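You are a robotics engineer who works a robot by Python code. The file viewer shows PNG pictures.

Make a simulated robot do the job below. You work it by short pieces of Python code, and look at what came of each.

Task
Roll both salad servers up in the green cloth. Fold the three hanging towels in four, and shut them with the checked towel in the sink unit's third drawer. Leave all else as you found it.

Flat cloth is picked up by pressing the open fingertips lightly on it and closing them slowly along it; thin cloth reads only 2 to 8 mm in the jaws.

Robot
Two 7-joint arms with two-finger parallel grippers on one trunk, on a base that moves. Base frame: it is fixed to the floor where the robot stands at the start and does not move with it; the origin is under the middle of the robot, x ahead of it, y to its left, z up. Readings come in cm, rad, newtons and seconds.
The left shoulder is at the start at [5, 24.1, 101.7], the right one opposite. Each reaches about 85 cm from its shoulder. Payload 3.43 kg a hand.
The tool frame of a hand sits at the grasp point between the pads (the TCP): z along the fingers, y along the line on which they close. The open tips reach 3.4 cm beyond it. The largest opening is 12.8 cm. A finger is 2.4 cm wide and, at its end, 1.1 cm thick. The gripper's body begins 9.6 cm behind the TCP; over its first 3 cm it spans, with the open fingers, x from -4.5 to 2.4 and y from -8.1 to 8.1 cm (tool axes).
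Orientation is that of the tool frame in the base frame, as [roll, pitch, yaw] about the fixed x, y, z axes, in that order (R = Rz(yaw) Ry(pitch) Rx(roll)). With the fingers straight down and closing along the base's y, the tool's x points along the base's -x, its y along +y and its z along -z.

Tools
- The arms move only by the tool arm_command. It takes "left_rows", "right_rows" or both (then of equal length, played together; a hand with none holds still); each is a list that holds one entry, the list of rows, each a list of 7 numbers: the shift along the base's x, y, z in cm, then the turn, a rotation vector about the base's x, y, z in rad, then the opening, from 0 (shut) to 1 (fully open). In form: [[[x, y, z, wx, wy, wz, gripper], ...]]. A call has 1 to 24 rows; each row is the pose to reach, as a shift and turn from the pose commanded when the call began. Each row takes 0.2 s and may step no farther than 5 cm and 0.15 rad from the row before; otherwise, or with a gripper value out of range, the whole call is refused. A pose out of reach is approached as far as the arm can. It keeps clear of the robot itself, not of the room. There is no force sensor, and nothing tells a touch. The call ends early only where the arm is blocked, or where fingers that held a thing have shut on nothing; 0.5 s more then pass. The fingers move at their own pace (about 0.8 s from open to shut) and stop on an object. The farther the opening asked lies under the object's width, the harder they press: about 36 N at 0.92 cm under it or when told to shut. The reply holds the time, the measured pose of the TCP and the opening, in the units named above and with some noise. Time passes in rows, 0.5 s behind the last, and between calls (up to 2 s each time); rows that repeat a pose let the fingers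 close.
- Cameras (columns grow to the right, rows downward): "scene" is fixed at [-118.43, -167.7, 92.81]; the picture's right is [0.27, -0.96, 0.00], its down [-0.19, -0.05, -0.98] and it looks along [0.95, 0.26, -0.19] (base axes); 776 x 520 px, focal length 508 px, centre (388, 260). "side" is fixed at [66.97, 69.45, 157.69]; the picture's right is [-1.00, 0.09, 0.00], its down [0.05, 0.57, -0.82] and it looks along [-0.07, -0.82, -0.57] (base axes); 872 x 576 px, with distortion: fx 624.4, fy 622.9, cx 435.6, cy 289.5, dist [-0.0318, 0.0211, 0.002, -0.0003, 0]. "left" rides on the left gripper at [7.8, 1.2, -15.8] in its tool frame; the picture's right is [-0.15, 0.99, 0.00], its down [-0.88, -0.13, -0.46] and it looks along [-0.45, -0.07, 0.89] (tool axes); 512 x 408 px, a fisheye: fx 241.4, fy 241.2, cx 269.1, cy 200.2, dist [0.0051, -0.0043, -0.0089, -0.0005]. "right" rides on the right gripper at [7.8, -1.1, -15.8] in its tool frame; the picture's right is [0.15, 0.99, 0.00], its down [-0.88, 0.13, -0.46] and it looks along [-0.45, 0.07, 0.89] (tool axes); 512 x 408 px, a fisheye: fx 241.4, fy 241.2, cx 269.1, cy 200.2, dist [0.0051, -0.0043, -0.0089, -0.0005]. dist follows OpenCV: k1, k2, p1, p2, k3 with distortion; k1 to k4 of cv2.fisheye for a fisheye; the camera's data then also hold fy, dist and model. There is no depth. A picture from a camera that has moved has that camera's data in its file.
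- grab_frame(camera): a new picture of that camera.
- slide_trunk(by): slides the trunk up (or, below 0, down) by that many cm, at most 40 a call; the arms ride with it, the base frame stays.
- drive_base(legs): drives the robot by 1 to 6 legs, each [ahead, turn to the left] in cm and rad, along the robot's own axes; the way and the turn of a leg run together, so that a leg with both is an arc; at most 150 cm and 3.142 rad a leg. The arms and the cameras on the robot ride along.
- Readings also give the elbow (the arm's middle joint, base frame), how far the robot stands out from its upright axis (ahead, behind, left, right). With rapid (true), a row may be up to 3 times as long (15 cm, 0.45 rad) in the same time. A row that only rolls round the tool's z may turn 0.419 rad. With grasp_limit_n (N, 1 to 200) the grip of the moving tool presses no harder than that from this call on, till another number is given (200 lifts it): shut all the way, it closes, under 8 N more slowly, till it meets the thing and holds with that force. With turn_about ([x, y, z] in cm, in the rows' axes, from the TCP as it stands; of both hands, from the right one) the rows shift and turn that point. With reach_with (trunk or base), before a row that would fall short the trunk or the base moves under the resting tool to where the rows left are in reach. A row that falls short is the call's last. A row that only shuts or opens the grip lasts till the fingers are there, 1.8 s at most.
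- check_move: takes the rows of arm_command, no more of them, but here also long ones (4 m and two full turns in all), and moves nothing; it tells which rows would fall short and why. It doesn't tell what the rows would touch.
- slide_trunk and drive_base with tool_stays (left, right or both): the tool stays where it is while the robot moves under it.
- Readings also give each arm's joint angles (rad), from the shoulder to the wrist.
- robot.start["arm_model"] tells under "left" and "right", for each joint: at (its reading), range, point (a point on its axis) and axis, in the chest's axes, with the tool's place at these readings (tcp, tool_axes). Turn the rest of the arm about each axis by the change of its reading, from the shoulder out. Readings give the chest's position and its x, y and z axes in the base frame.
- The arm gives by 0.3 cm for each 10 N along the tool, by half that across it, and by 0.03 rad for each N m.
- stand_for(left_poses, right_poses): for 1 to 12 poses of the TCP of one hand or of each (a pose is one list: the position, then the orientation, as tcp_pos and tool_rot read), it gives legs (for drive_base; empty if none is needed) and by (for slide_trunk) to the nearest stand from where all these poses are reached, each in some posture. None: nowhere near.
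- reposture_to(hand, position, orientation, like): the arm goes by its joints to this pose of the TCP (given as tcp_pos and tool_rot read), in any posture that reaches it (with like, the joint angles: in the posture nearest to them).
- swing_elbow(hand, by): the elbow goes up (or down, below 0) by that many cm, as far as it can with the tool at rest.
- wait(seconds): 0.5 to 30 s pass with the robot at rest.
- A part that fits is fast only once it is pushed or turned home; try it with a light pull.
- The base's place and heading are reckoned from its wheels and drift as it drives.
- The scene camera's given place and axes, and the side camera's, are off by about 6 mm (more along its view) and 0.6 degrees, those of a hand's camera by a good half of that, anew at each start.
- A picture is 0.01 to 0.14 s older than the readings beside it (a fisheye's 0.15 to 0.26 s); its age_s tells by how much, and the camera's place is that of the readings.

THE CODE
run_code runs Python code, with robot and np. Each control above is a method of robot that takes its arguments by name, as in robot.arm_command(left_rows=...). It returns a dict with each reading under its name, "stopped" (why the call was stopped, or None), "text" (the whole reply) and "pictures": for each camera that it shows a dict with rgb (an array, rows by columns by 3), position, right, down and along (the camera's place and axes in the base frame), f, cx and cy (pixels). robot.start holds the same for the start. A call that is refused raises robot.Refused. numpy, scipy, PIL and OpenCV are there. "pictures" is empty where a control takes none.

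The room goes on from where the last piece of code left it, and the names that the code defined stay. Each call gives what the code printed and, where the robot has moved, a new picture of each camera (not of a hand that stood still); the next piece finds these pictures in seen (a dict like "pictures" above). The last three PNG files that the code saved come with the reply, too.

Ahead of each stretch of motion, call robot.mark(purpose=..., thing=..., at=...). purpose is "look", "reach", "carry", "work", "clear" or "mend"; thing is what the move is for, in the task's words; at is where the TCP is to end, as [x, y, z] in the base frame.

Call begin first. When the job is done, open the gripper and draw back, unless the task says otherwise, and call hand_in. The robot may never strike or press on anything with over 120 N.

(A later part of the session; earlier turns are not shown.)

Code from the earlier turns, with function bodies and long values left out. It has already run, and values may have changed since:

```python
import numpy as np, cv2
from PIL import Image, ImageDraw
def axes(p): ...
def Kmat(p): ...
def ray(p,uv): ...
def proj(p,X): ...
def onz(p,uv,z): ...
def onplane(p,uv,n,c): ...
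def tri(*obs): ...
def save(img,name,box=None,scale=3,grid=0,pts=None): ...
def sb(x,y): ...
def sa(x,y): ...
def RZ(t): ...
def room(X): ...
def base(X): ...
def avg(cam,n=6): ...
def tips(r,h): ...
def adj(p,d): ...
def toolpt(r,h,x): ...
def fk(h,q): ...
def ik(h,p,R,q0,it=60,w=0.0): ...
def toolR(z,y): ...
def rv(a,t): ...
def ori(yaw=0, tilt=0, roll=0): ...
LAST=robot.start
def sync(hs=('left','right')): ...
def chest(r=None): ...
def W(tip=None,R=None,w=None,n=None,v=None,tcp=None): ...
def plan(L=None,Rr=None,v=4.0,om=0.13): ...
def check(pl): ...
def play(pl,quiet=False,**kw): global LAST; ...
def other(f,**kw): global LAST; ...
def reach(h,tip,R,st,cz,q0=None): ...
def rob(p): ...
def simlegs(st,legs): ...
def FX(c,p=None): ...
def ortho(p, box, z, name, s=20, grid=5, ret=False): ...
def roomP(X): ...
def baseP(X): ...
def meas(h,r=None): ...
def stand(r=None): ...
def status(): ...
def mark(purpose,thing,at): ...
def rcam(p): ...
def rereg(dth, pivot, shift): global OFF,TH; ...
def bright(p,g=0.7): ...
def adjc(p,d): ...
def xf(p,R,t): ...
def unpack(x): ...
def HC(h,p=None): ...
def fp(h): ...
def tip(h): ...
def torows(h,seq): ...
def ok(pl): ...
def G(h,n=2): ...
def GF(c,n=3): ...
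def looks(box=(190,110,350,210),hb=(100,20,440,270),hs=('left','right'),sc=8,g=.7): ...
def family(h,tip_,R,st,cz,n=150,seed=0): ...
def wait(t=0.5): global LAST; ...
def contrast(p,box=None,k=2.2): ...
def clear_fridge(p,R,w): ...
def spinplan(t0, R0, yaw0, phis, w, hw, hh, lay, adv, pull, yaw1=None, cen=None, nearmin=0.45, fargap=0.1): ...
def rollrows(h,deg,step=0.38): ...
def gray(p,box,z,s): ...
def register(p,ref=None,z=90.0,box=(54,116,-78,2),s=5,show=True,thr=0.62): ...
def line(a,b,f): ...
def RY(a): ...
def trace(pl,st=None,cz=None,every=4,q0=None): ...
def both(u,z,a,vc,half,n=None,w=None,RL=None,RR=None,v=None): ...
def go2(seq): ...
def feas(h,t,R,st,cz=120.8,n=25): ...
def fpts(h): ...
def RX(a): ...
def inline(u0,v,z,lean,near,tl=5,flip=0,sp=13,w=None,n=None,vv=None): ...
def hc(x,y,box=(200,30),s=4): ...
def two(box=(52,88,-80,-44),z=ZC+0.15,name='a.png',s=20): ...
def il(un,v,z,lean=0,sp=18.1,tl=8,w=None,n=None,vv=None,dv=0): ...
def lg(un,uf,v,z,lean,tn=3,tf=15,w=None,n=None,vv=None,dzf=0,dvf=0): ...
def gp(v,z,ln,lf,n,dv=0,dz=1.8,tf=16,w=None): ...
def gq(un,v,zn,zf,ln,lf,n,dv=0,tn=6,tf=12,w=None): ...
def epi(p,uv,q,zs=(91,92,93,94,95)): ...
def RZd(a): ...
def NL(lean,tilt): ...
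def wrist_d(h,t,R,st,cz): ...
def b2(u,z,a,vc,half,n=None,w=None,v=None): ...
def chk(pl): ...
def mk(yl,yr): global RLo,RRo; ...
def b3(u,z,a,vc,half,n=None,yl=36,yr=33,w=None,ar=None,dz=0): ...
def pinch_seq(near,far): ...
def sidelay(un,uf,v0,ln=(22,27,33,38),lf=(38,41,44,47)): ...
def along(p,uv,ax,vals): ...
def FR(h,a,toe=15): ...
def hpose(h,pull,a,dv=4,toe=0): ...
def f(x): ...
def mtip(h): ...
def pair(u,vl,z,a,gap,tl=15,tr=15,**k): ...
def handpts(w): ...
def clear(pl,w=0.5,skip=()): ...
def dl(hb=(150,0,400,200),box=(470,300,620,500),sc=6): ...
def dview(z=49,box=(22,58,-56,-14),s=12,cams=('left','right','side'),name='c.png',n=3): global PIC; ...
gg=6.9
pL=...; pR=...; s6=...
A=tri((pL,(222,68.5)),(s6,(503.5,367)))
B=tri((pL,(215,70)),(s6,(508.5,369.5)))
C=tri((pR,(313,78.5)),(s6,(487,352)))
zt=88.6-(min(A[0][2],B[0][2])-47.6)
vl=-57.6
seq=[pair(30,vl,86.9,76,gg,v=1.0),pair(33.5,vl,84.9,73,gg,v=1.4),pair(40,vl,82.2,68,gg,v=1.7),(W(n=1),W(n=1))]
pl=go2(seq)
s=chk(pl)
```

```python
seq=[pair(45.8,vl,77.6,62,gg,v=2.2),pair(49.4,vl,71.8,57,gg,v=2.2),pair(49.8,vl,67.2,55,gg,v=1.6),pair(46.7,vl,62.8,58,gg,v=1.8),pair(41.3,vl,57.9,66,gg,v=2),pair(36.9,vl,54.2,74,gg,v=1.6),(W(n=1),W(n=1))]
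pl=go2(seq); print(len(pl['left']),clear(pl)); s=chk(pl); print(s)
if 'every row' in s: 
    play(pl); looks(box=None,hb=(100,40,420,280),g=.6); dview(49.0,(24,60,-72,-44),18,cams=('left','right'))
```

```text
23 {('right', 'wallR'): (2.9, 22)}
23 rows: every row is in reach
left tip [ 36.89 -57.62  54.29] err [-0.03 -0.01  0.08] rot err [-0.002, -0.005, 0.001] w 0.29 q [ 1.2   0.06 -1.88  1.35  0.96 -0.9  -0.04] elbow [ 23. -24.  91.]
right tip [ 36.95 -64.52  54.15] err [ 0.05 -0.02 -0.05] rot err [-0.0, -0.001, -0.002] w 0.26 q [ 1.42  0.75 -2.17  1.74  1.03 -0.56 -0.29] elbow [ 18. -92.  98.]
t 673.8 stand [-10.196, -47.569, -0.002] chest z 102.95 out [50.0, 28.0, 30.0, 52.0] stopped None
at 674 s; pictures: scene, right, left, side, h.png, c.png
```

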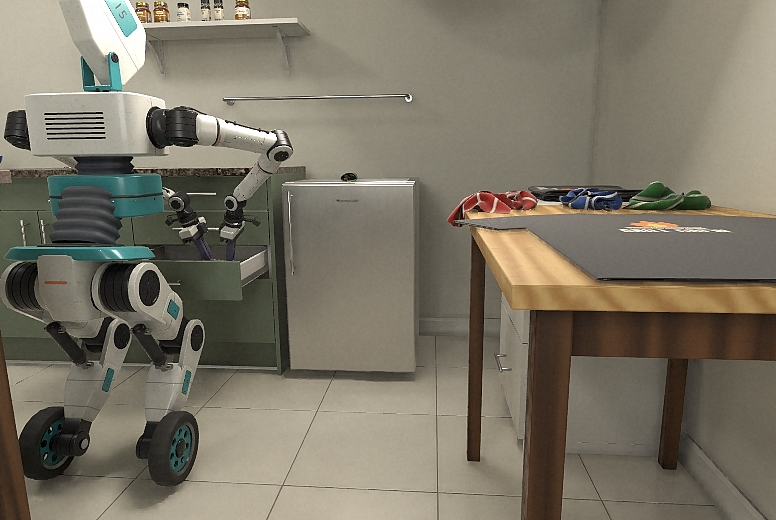

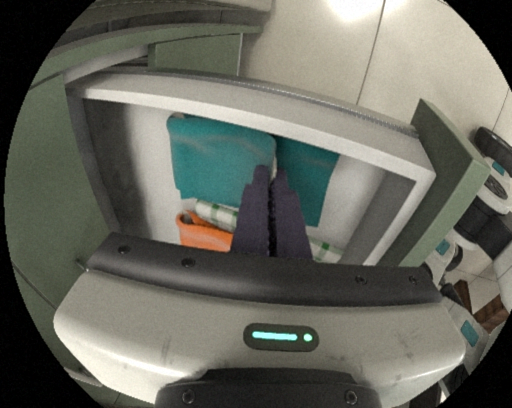

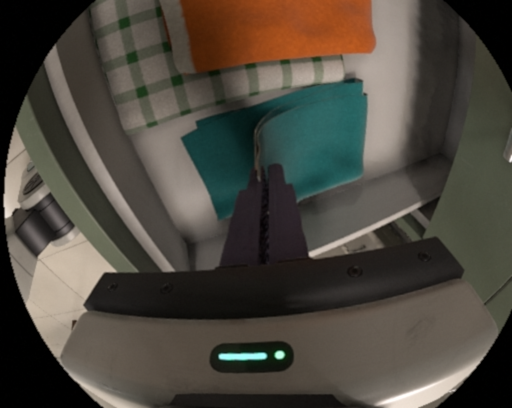

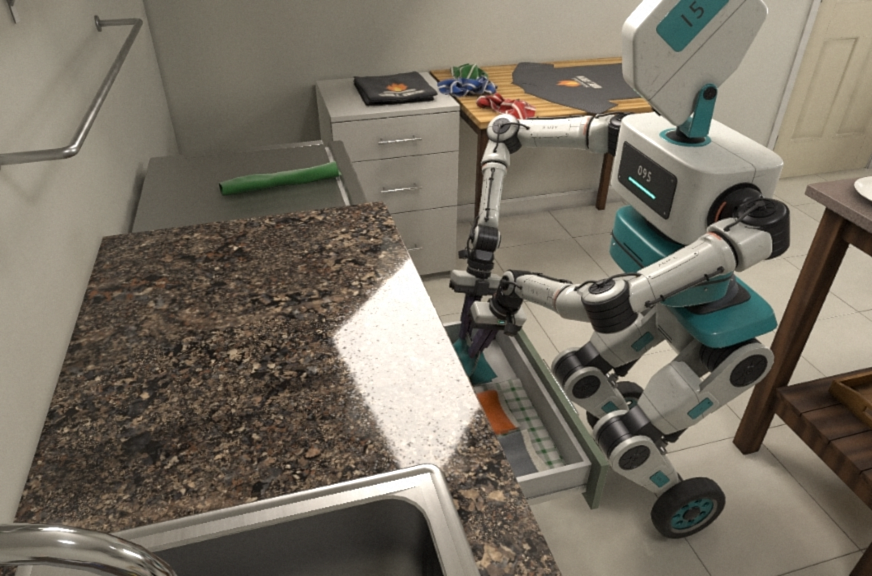

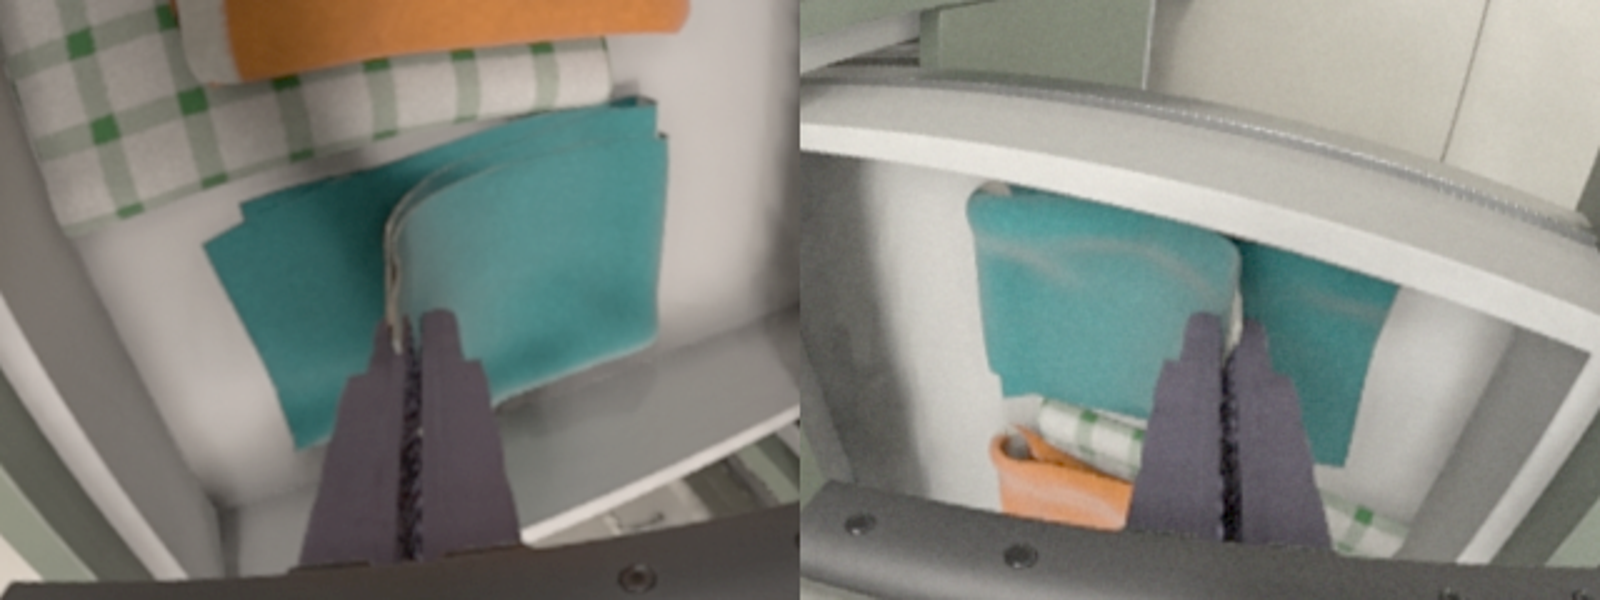

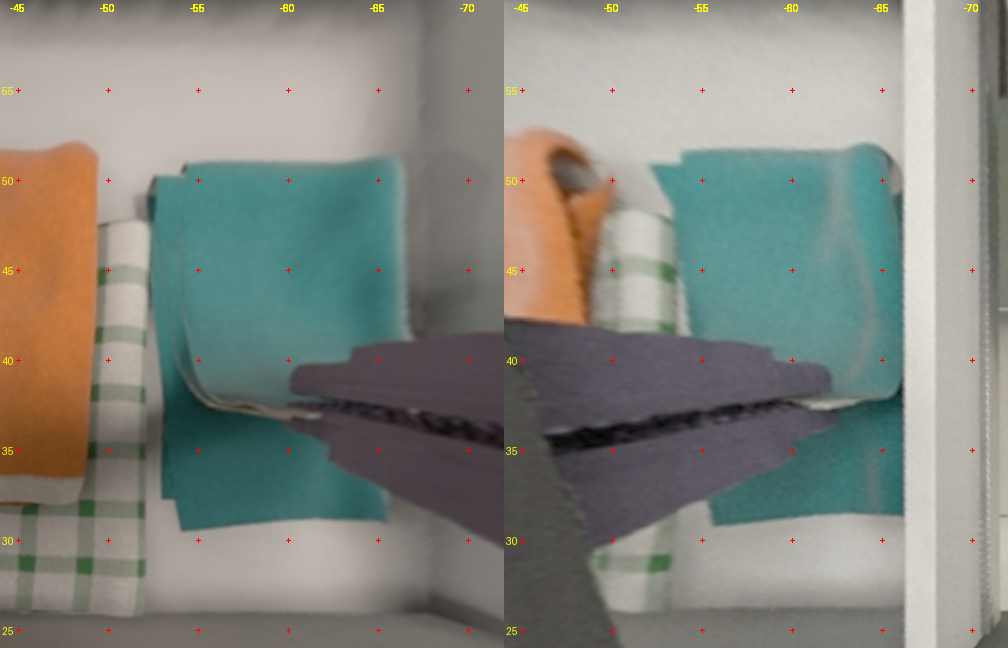

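```python
pl=go2([pair(35.2,vl+0.3,50.4,78,gg,v=1.3),(W(n=1),W(n=1))]); print(clear(pl)); play(pl,quiet=True)
mark('clear','teal towel',(33.5,-56.4,58))
p1=go2([(W(w=2.2,n=2),W(w=2.2,n=2)),pair(34.2,vl+0.3,55.2,78,gg,v=1.5)])
seq=[(W(w=2.2,n=2),W(w=2.2,n=2)),pair(34.2,vl+0.3,55.2,78,gg,v=1.5),
 (W((32,-53,62.5),FR('left',76,12),w=2.8,v=3),W((35,-63.5,64),FR('right',74,15),w=3,v=3)),
 (W((23,-43.5,62),FR('left',73,4),v=3.5),W((37,-60,75),FR('right',68,15),w=5)),
 (W((20.0,-40.1,58),FR('left',71,0),v=2),W((38,-58.5,79),FR('right',65,15),w=6,v=2)),(W(n=1),W(n=1))]
pl=go2(seq); print(len(pl['left']),clear(pl,2.8)); s=chk(pl); print(s)
if 'every row' in s:
    play(pl); dview(49.3,(22,60,-72,-14),14,cams=('right','side'))
```

```text
{('left', 'front'): (1.6, 4), ('left', 'floor'): (2.0, 3), ('right', 'wallR'): (2.1, 3), ('right', 'front'): (1.6, 4), ('right', 'floor'): (2.0, 3)}
18 {('left', 'front'): (0.5, 16), ('left', 'floor'): (1.8, 1), ('right', 'front'): (1.6, 1), ('right', 'wallR'): (2.1, 1), ('right', 'floor'): (1.8, 1)}
18 rows: every row is in reach
left tip [ 20.01 -40.1   58.12] err [-0.   -0.    0.12] rot err [-0.002, -0.003, 0.003] w 2.88 q [ 1.27  0.37 -2.1   2.24  0.63 -1.45  0.54] elbow [ 23. -14.  93.]
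right tip [ 38.02 -58.52  78.99] err [ 0.03 -0.03 -0.01] rot err [0.002, 0.005, -0.002] w 6.07 q [ 1.86  0.82 -1.91  2.13  1.3  -1.   -0.21] elbow [ 16. -93. 109.]
t 680.5 stand [-10.196, -47.569, -0.002] chest z 102.76 out [52.0, 28.0, 40.0, 52.0] stopped None
at 681 s; pictures: scene, right, left, side, c.png
```

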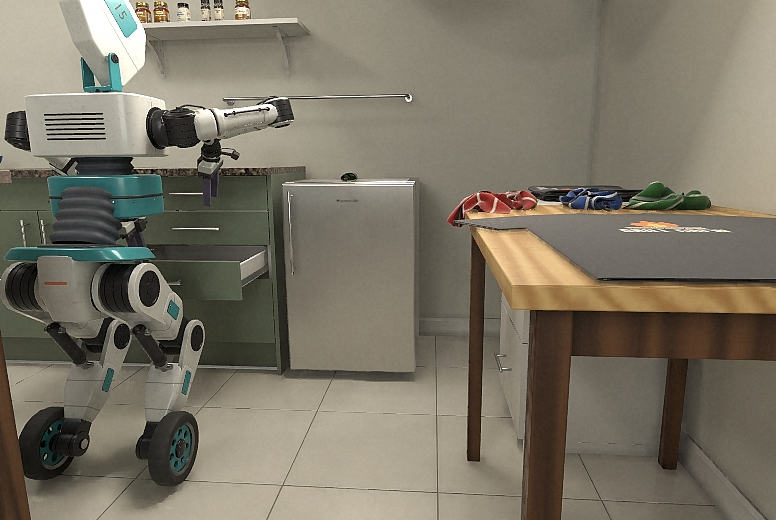

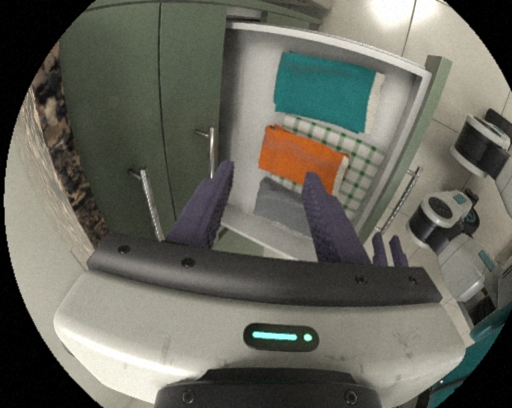

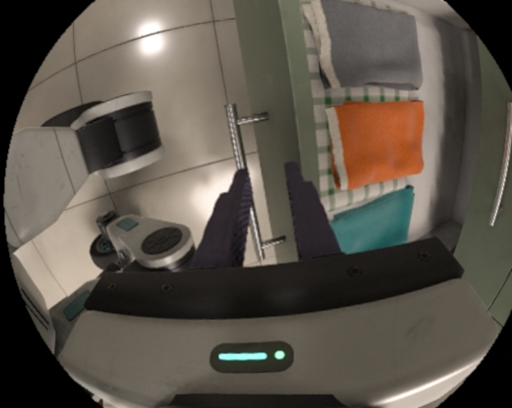

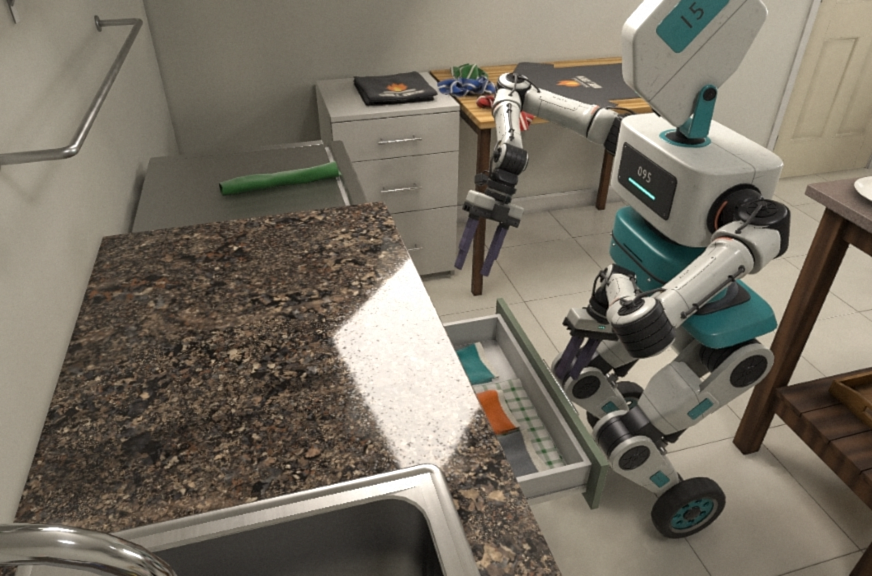

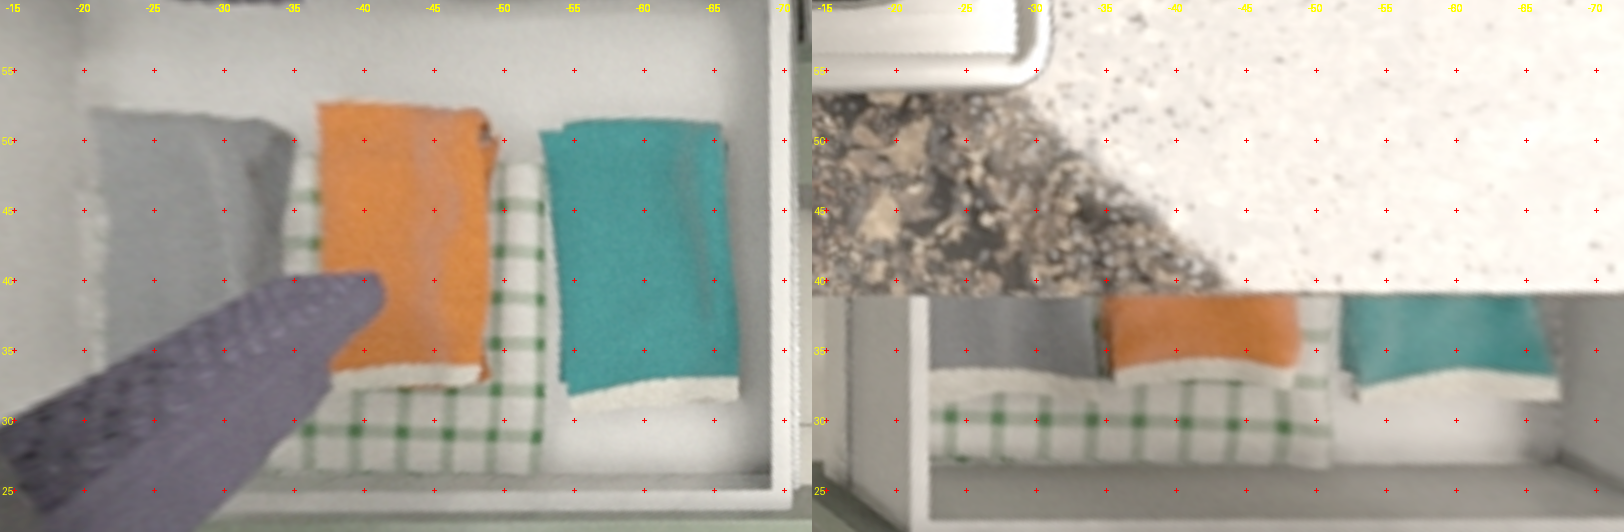

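```python
pL=G('left',6); pR=G('right',6)
save(bright(pL,.6),'a.png',(290,0,460,270),4,20)
save(bright(pR,.7),'b.png',(235,35,405,250),5,20)
save(bright(pL,.6),'c.png',(215,90,305,275),5,10,pts=proj(pL,np.array([[18.9,v,51.7] for v in (-33.6,-35.6,-40,-45,-51.6,-53.6)]+[[22.9,-35.6,51.7],[22.9,-51.6,51.7]])))
```

```text
at 681 s; pictures: a.png, b.png, c.png
```

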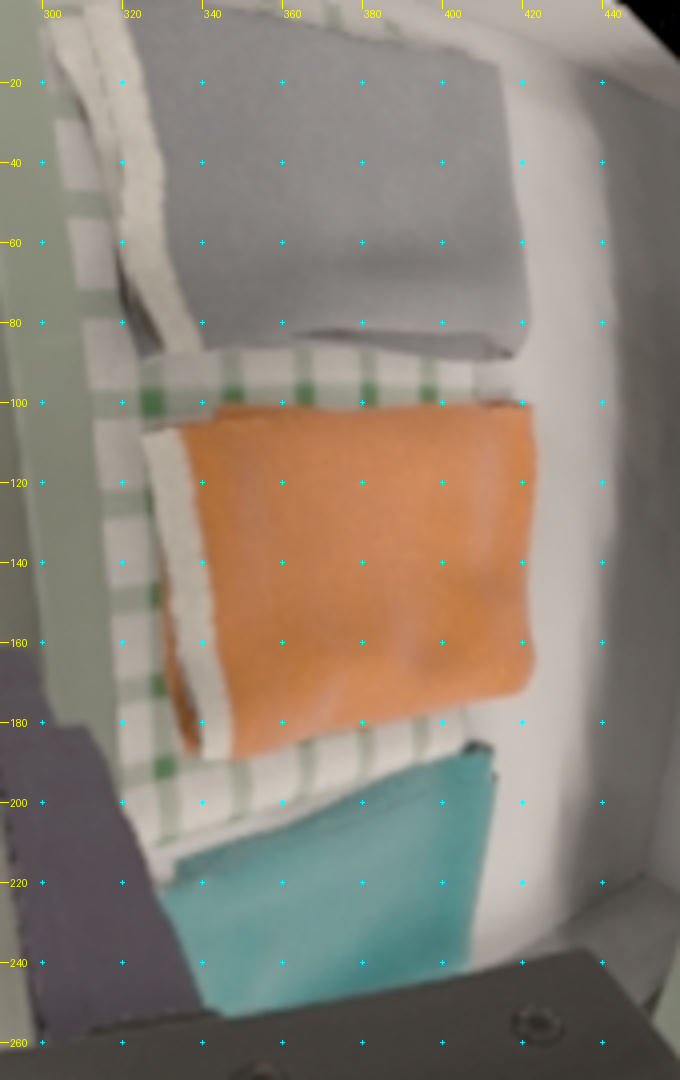

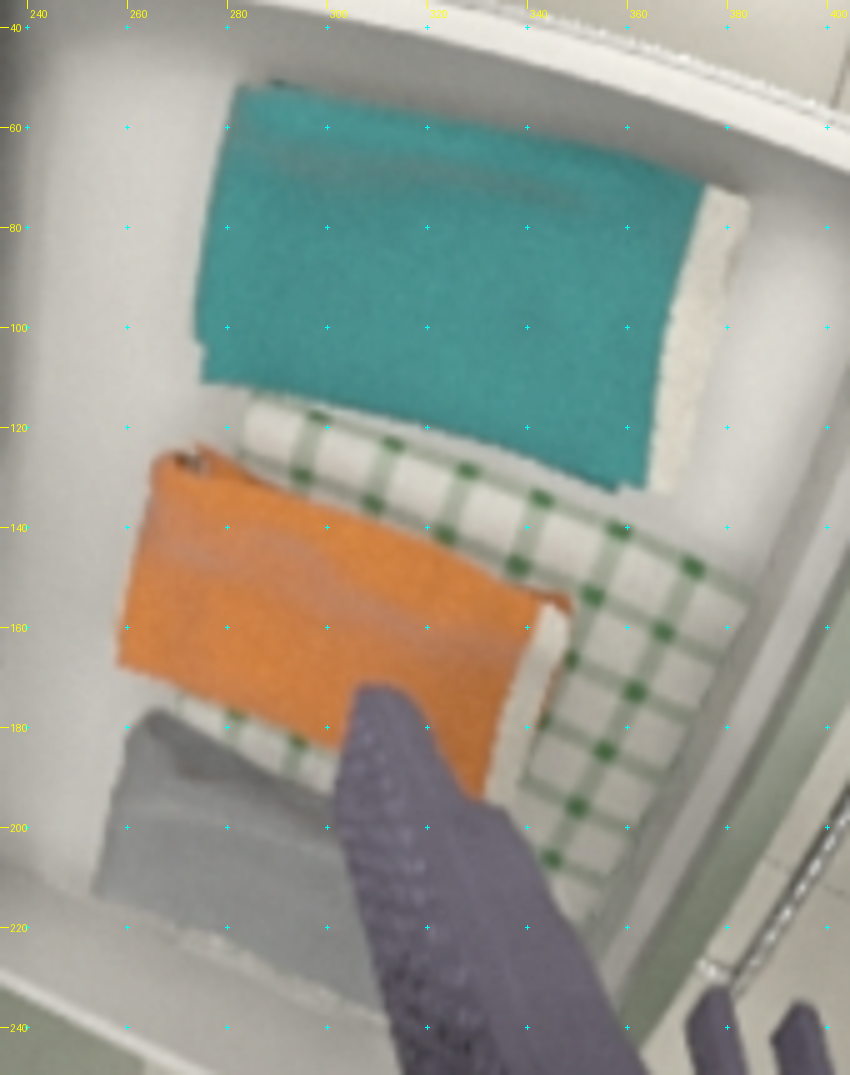

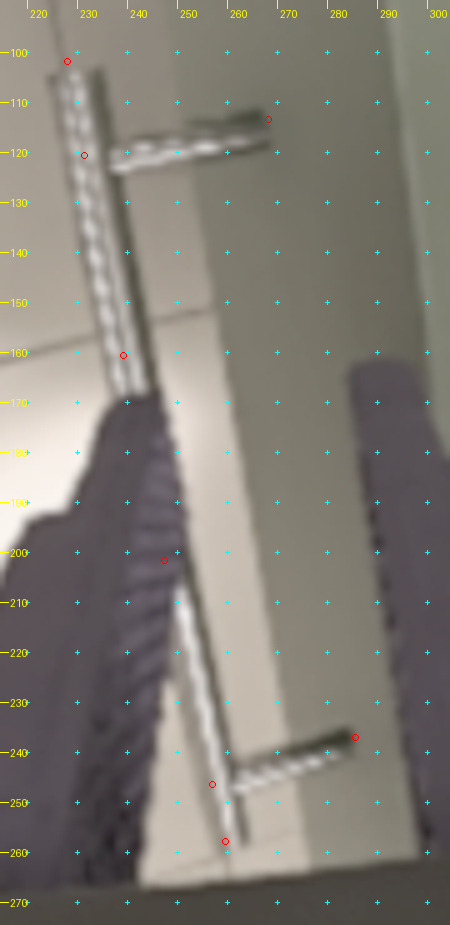

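```python
dz=np.array([0,0,0.15])
t,R=hpose('left',35.2,71,dv=3.5); t=t+dz
mark('reach','third drawer handle',t-3.4*R[:,2])
pl=plan([W(t+np.array([-0.6,0,3.2]),R,v=2.2),W(t,R,v=1.6),W(n=1),W(w=0,n=1),W(n=1)],None); s=chk(pl); print(s,clear(pl,2.8))
play(pl,quiet=True); print(LAST['left_grip_width'])
if 0.8<LAST['left_grip_width']<1.5:
    seq=[]
    for p,a,v,z in ((32,67,1.5,.15),(27,60,2.4,.15),(18,46,2.8,.1),(9,33,2.6,0),(3.5,30,1.9,-.05),(1.0,30,1.0,-.1)):
        t,R=hpose('left',p,a,dv=3.5); seq.append(W(t+np.array([0,0,z]),R,v=v))
    pl=plan(seq+[W(n=1)],None); s=chk(pl); print(s)
    mark('work','shut third drawer',hpose('left',0,30,dv=3.5)[0]-3.4*R[:,2])
    if 'every row' in s: play(pl)
    pL=G('left',4); pR=G('right',4)
    save(bright(pR,.65),'a.png',(130,0,330,260),5,20)
    save(bright(pL,.55),'b.png',(200,0,460,260),4,20)
```

```text
9 rows: every row is in reach {('left', 'front'): (0.9, 0), ('left', 'inner'): (2.7, 8)}
1.18
21 rows: every row is in reach
left tip [ 55.47 -39.99  50.73] err [0.71 0.1  0.03] rot err [0.0, -0.001, 0.003] w 1.18 q [ 1.03  0.09 -2.14  0.95 -0.09 -0.89  0.63] elbow [ 21. -22.  86.]
right tip [ 38.11 -58.56  78.91] err [ 0.13 -0.06 -0.09] rot err [0.002, 0.006, -0.004] w 6.07 q [ 1.86  0.82 -1.91  2.13  1.3  -1.   -0.21] elbow [ 17. -93. 109.]
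t 687.7 stand [-10.167, -47.575, -0.004] chest z 102.85 out [66.0, 28.0, 33.0, 52.0] stopped None
at 688 s; pictures: scene, left, side, a.png, b.png
```

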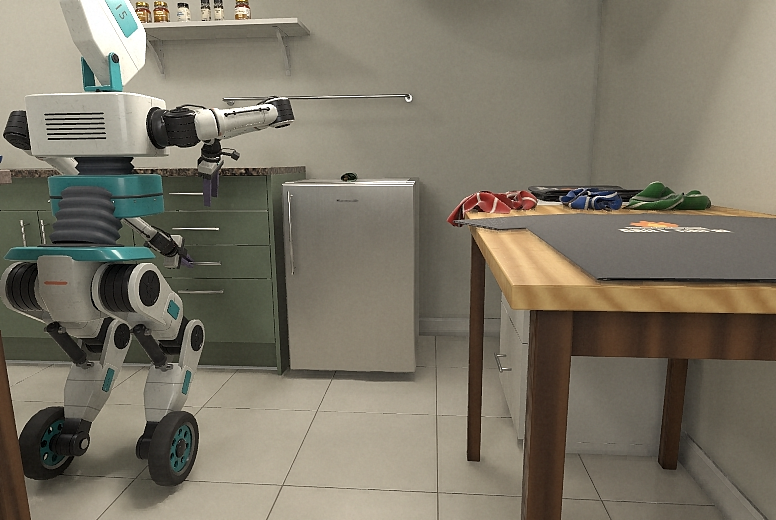

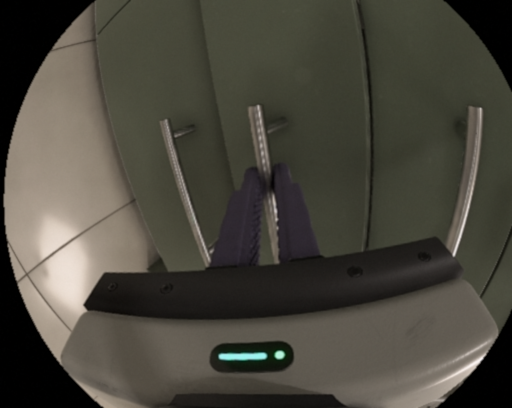

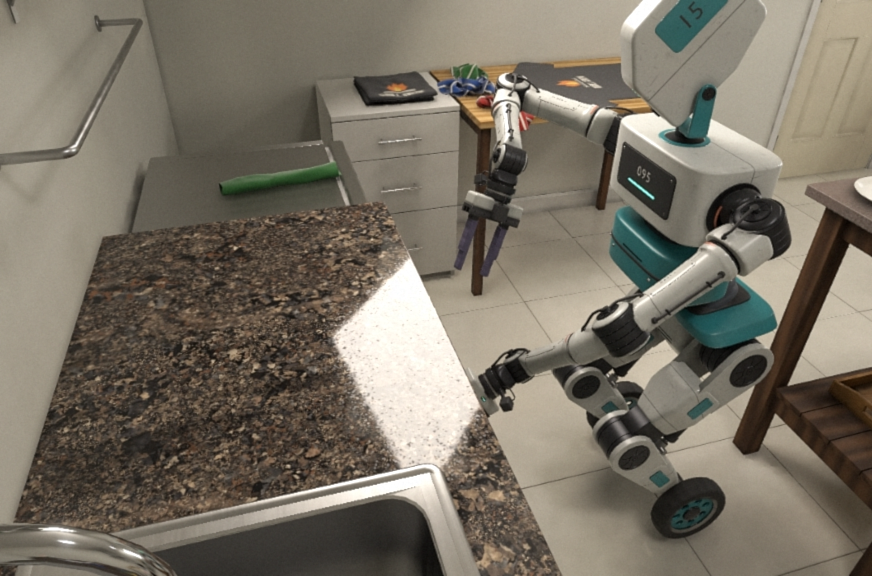

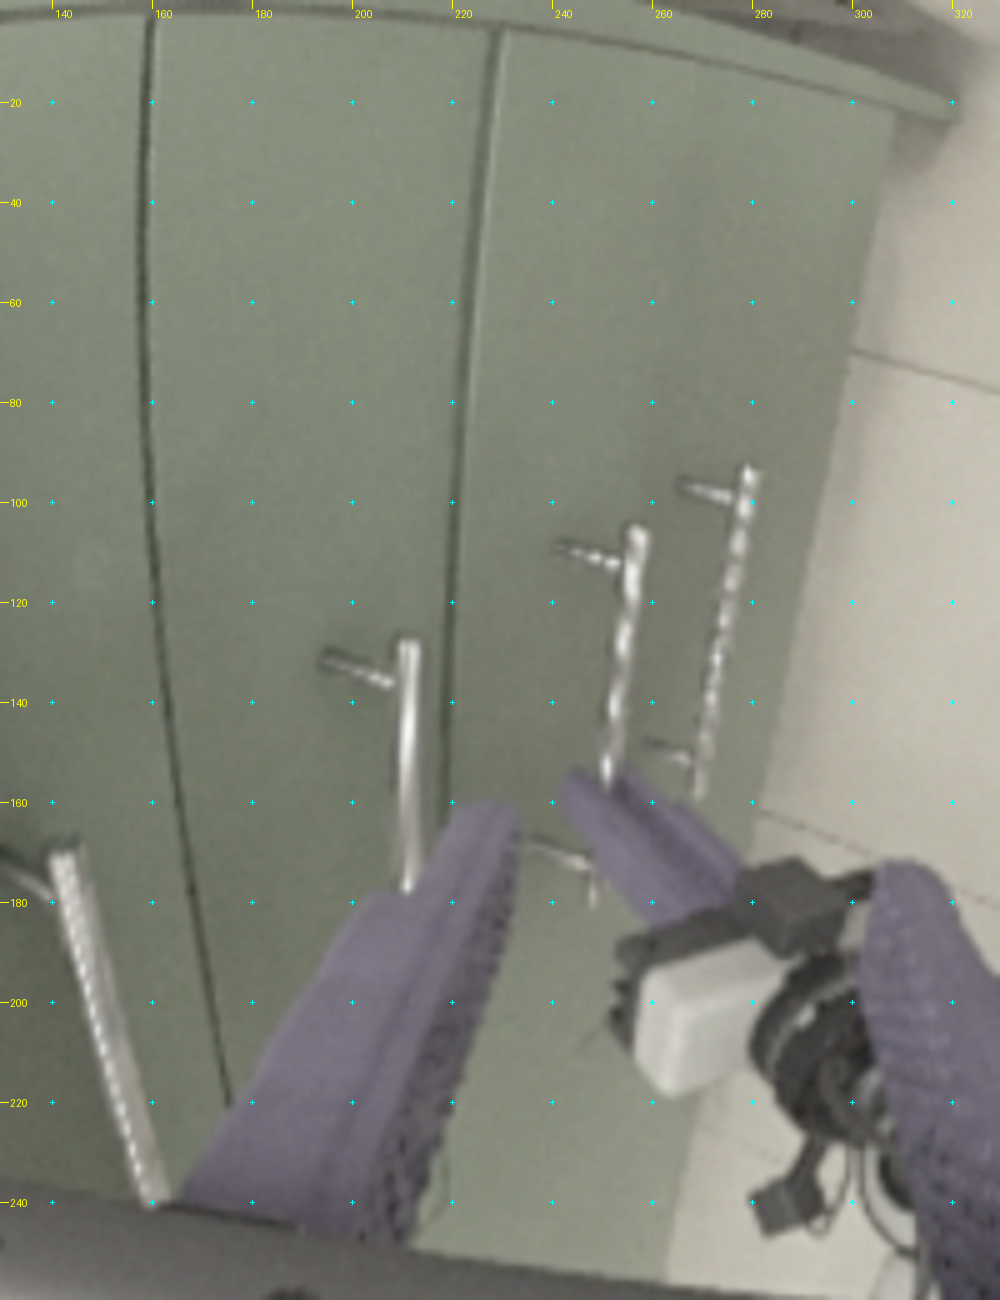

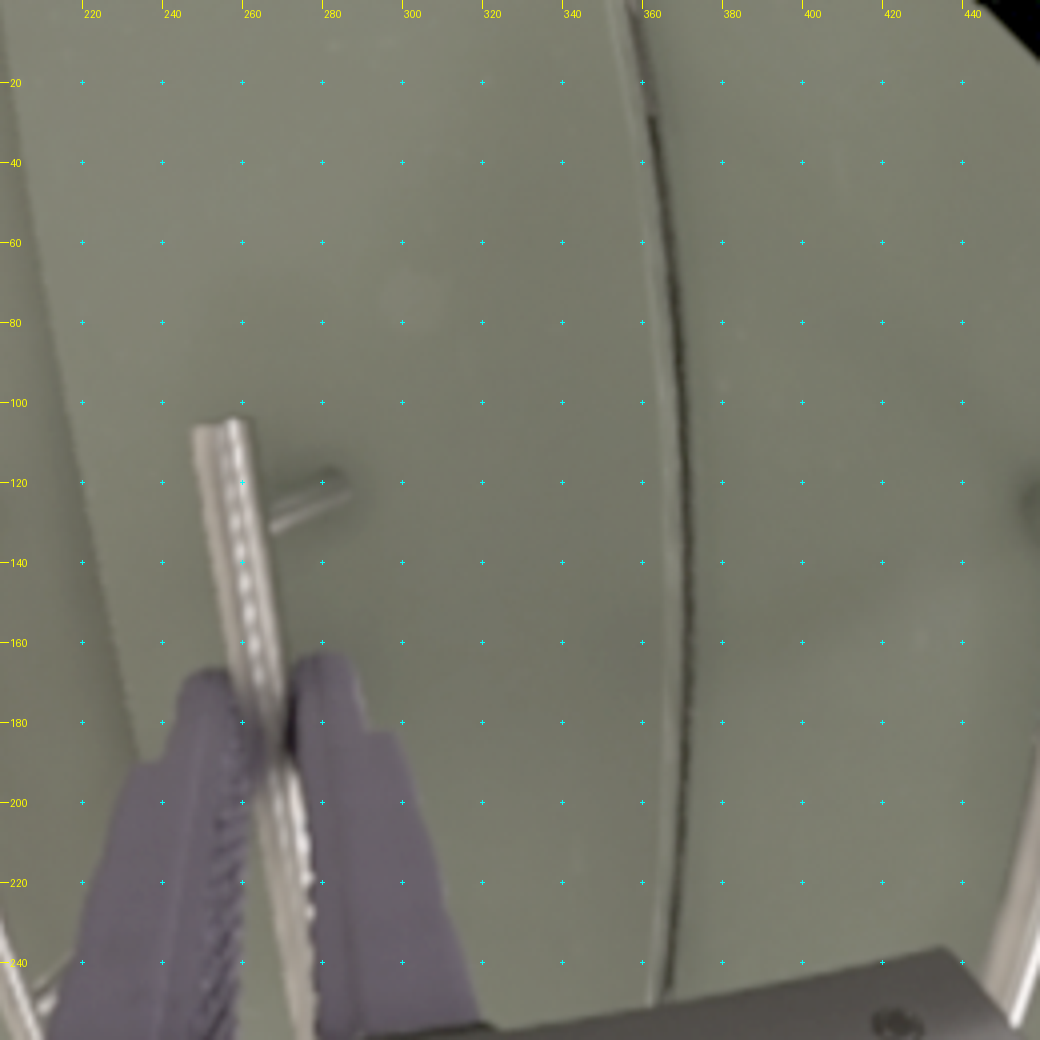

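```python
t,R=hpose('left',-0.2,30,dv=3.5); t=t+np.array([0,0,-0.1])
play(plan([W(t,R,v=0.6),W(n=1)],None))
pR=G('right',4); save(bright(pR,.65),'a.png',(130,0,330,260),5,20)
```

```text
left tip [ 55.59 -39.99  50.73] err [-0.37  0.1   0.03] rot err [0.0, -0.0, 0.003] w 1.18 q [ 1.02  0.08 -2.14  0.93 -0.08 -0.88  0.62] elbow [ 21. -23.  86.]
right tip [ 37.97 -58.49  79.01] err [-0.01  0.01  0.01] rot err [0.002, 0.005, -0.002] w 6.07 q [ 1.86  0.82 -1.91  2.13  1.3  -1.   -0.21] elbow [ 16. -93. 109.]
t 688.4 stand [-10.224, -47.554, -0.002] chest z 102.88 out [67.0, 28.0, 32.0, 52.0] stopped None
at 688 s; pictures: scene, side, a.png
```

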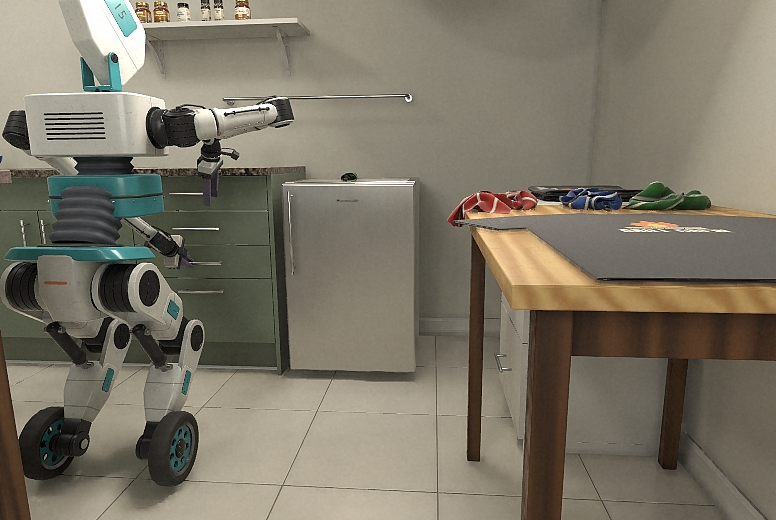

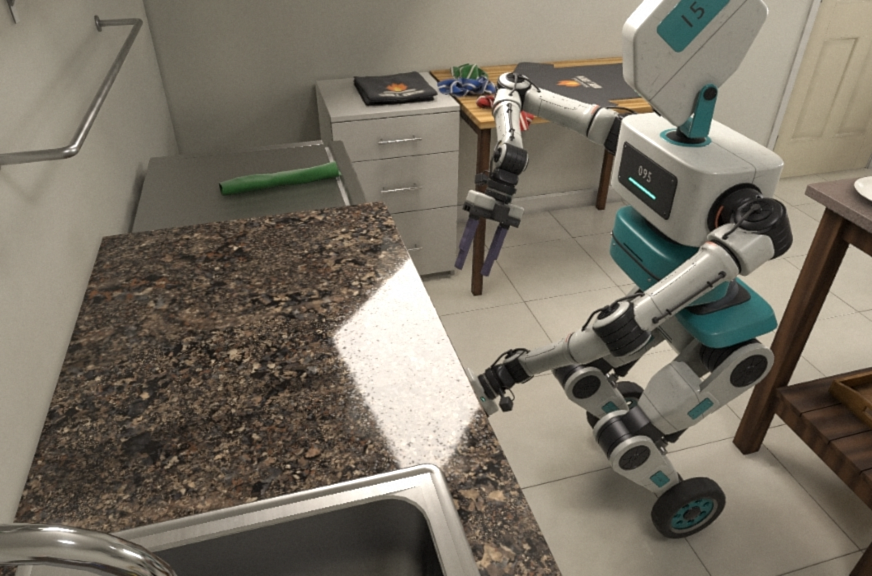

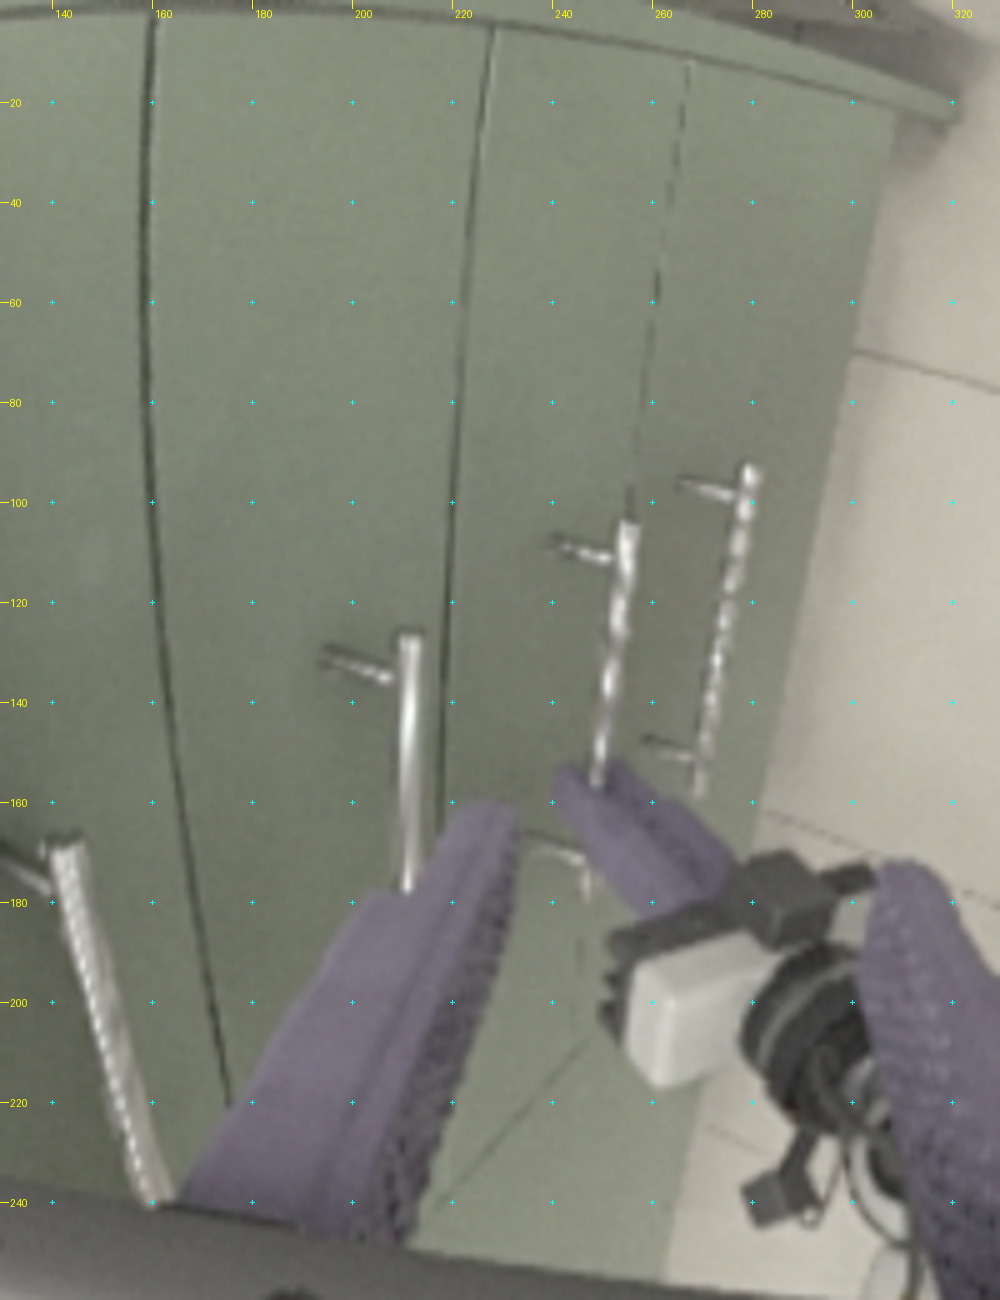

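```python
t,R=hpose('left',0.15,30,dv=3.5); t=t+np.array([0,0,-0.1])
mark('clear','third drawer',(33,-33,66))
seqL=[W(t,R,w=3.8,n=2),W(n=1),W(t-6*R[:,2],R,v=2.5),W((35,-34,63),FR('left',55,8),w=12.8),W(n=1)]
seqR=[W(n=2),W(n=1),W((36,-60,77),FR('right',66,15),w=8),W((32,-64,72),FR('right',68,12),w=12.8),W(n=1)]
pl=plan(seqL,seqR); s=chk(pl); print(s)
if 'every row' in s: play(pl)
sF=GF('side',5); cF=GF('scene',5); pR=G('right',4); pL=G('left',4)
save(bright(cF,.75),'a.png',(130,150,430,380),5)
save(bright(sF,.8),'b.png',(200,140,380,220),8)
```

```text
12 rows: every row is in reach
left tip [ 34.93 -34.    63.15] err [-0.08  0.    0.14] rot err [-0.003, -0.004, 0.005] w 12.77 q [ 1.49  0.73 -2.18  2.2   0.37 -1.08  0.35] elbow [ 19.  -4. 100.]
right tip [ 31.97 -64.07  71.98] err [-0.03 -0.08 -0.02] rot err [0.001, -0.001, 0.004] w 12.77 q [ 1.76  1.   -2.03  2.32  1.07 -1.   -0.15] elbow [ 13. -97. 105.]
t 691.1 stand [-10.196, -47.569, -0.002] chest z 102.85 out [51.0, 28.0, 51.0, 56.0] stopped None
at 691 s; pictures: scene, right, left, side, a.png, b.png
```

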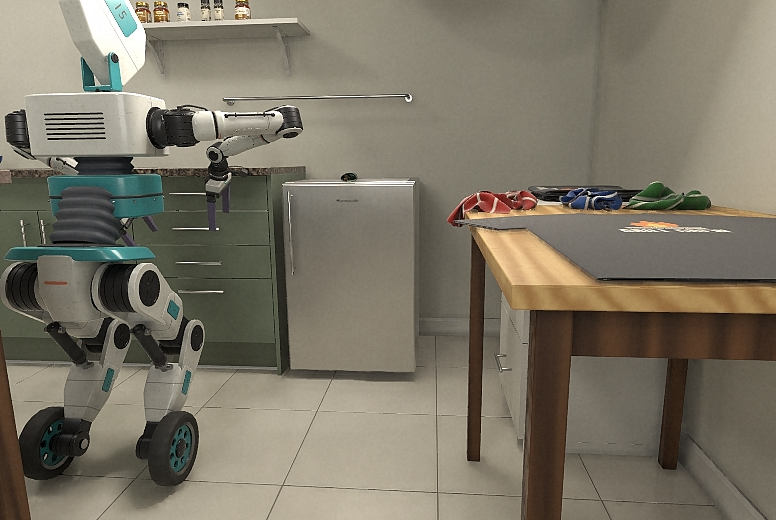

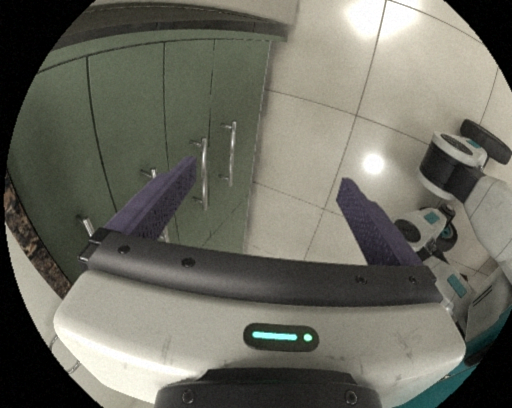

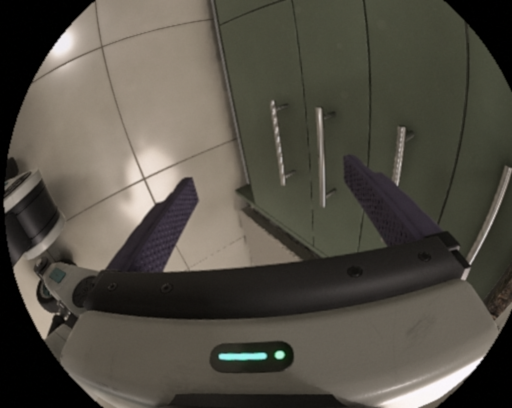

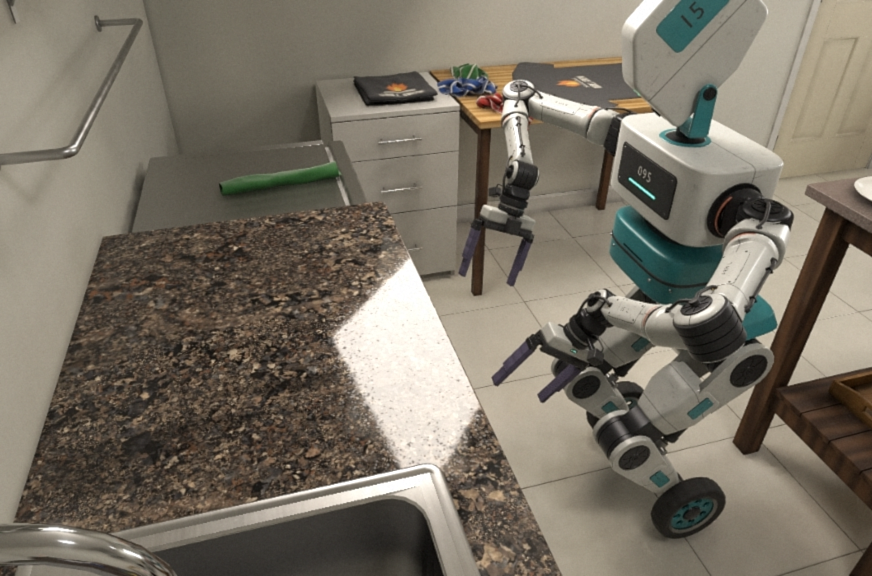

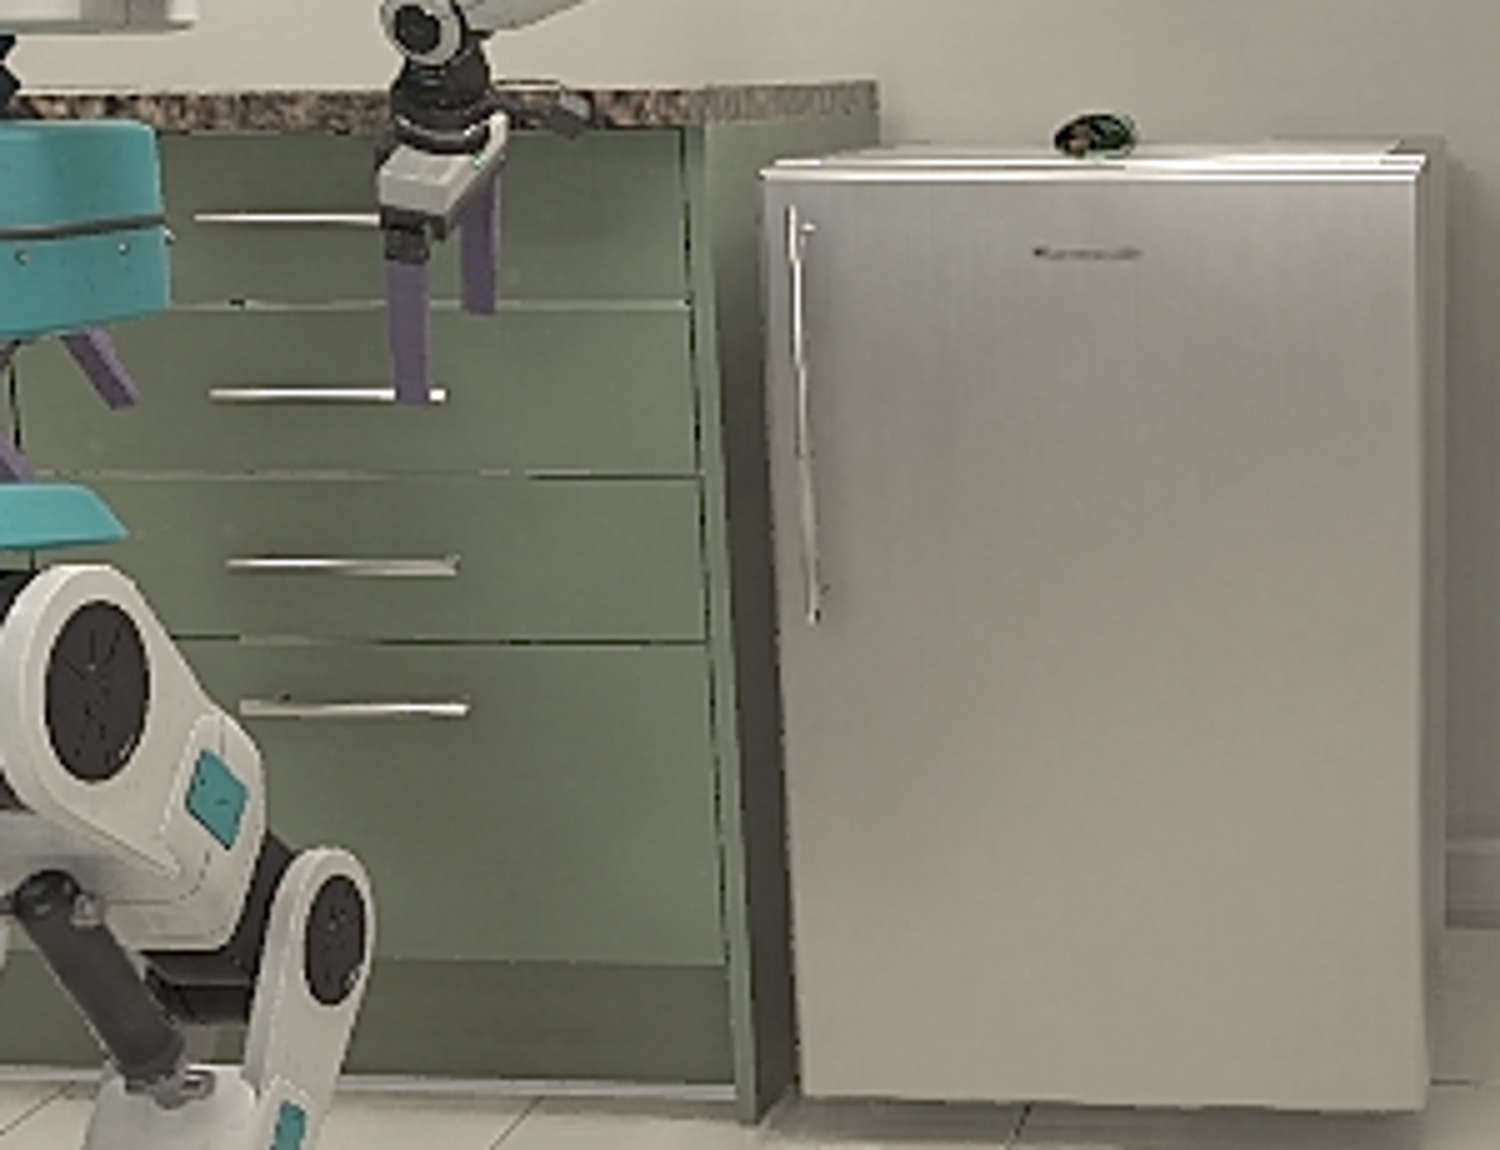

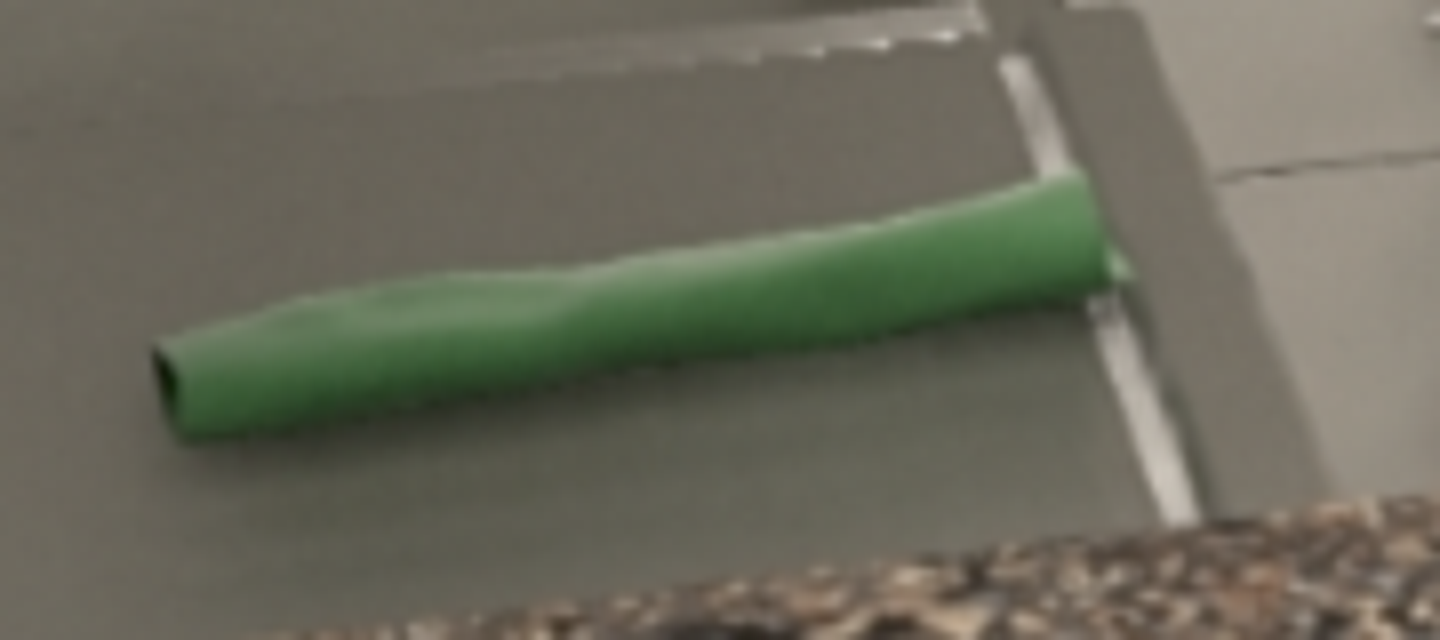

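```python
P0=robot.start['pictures']
a=np.vstack([P0['scene']['rgb'],np.asarray(cF['rgb']).astype('u1')]); Image.fromarray(a.astype('u1')).resize((1164,1560),Image.BICUBIC).save('a.png')
b=np.vstack([P0['side']['rgb'],np.asarray(sF['rgb']).astype('u1')]); Image.fromarray(b.astype('u1')).resize((1177,1555),Image.BICUBIC).save('b.png')
```

```text
at 691 s; pictures: a.png, b.png
```

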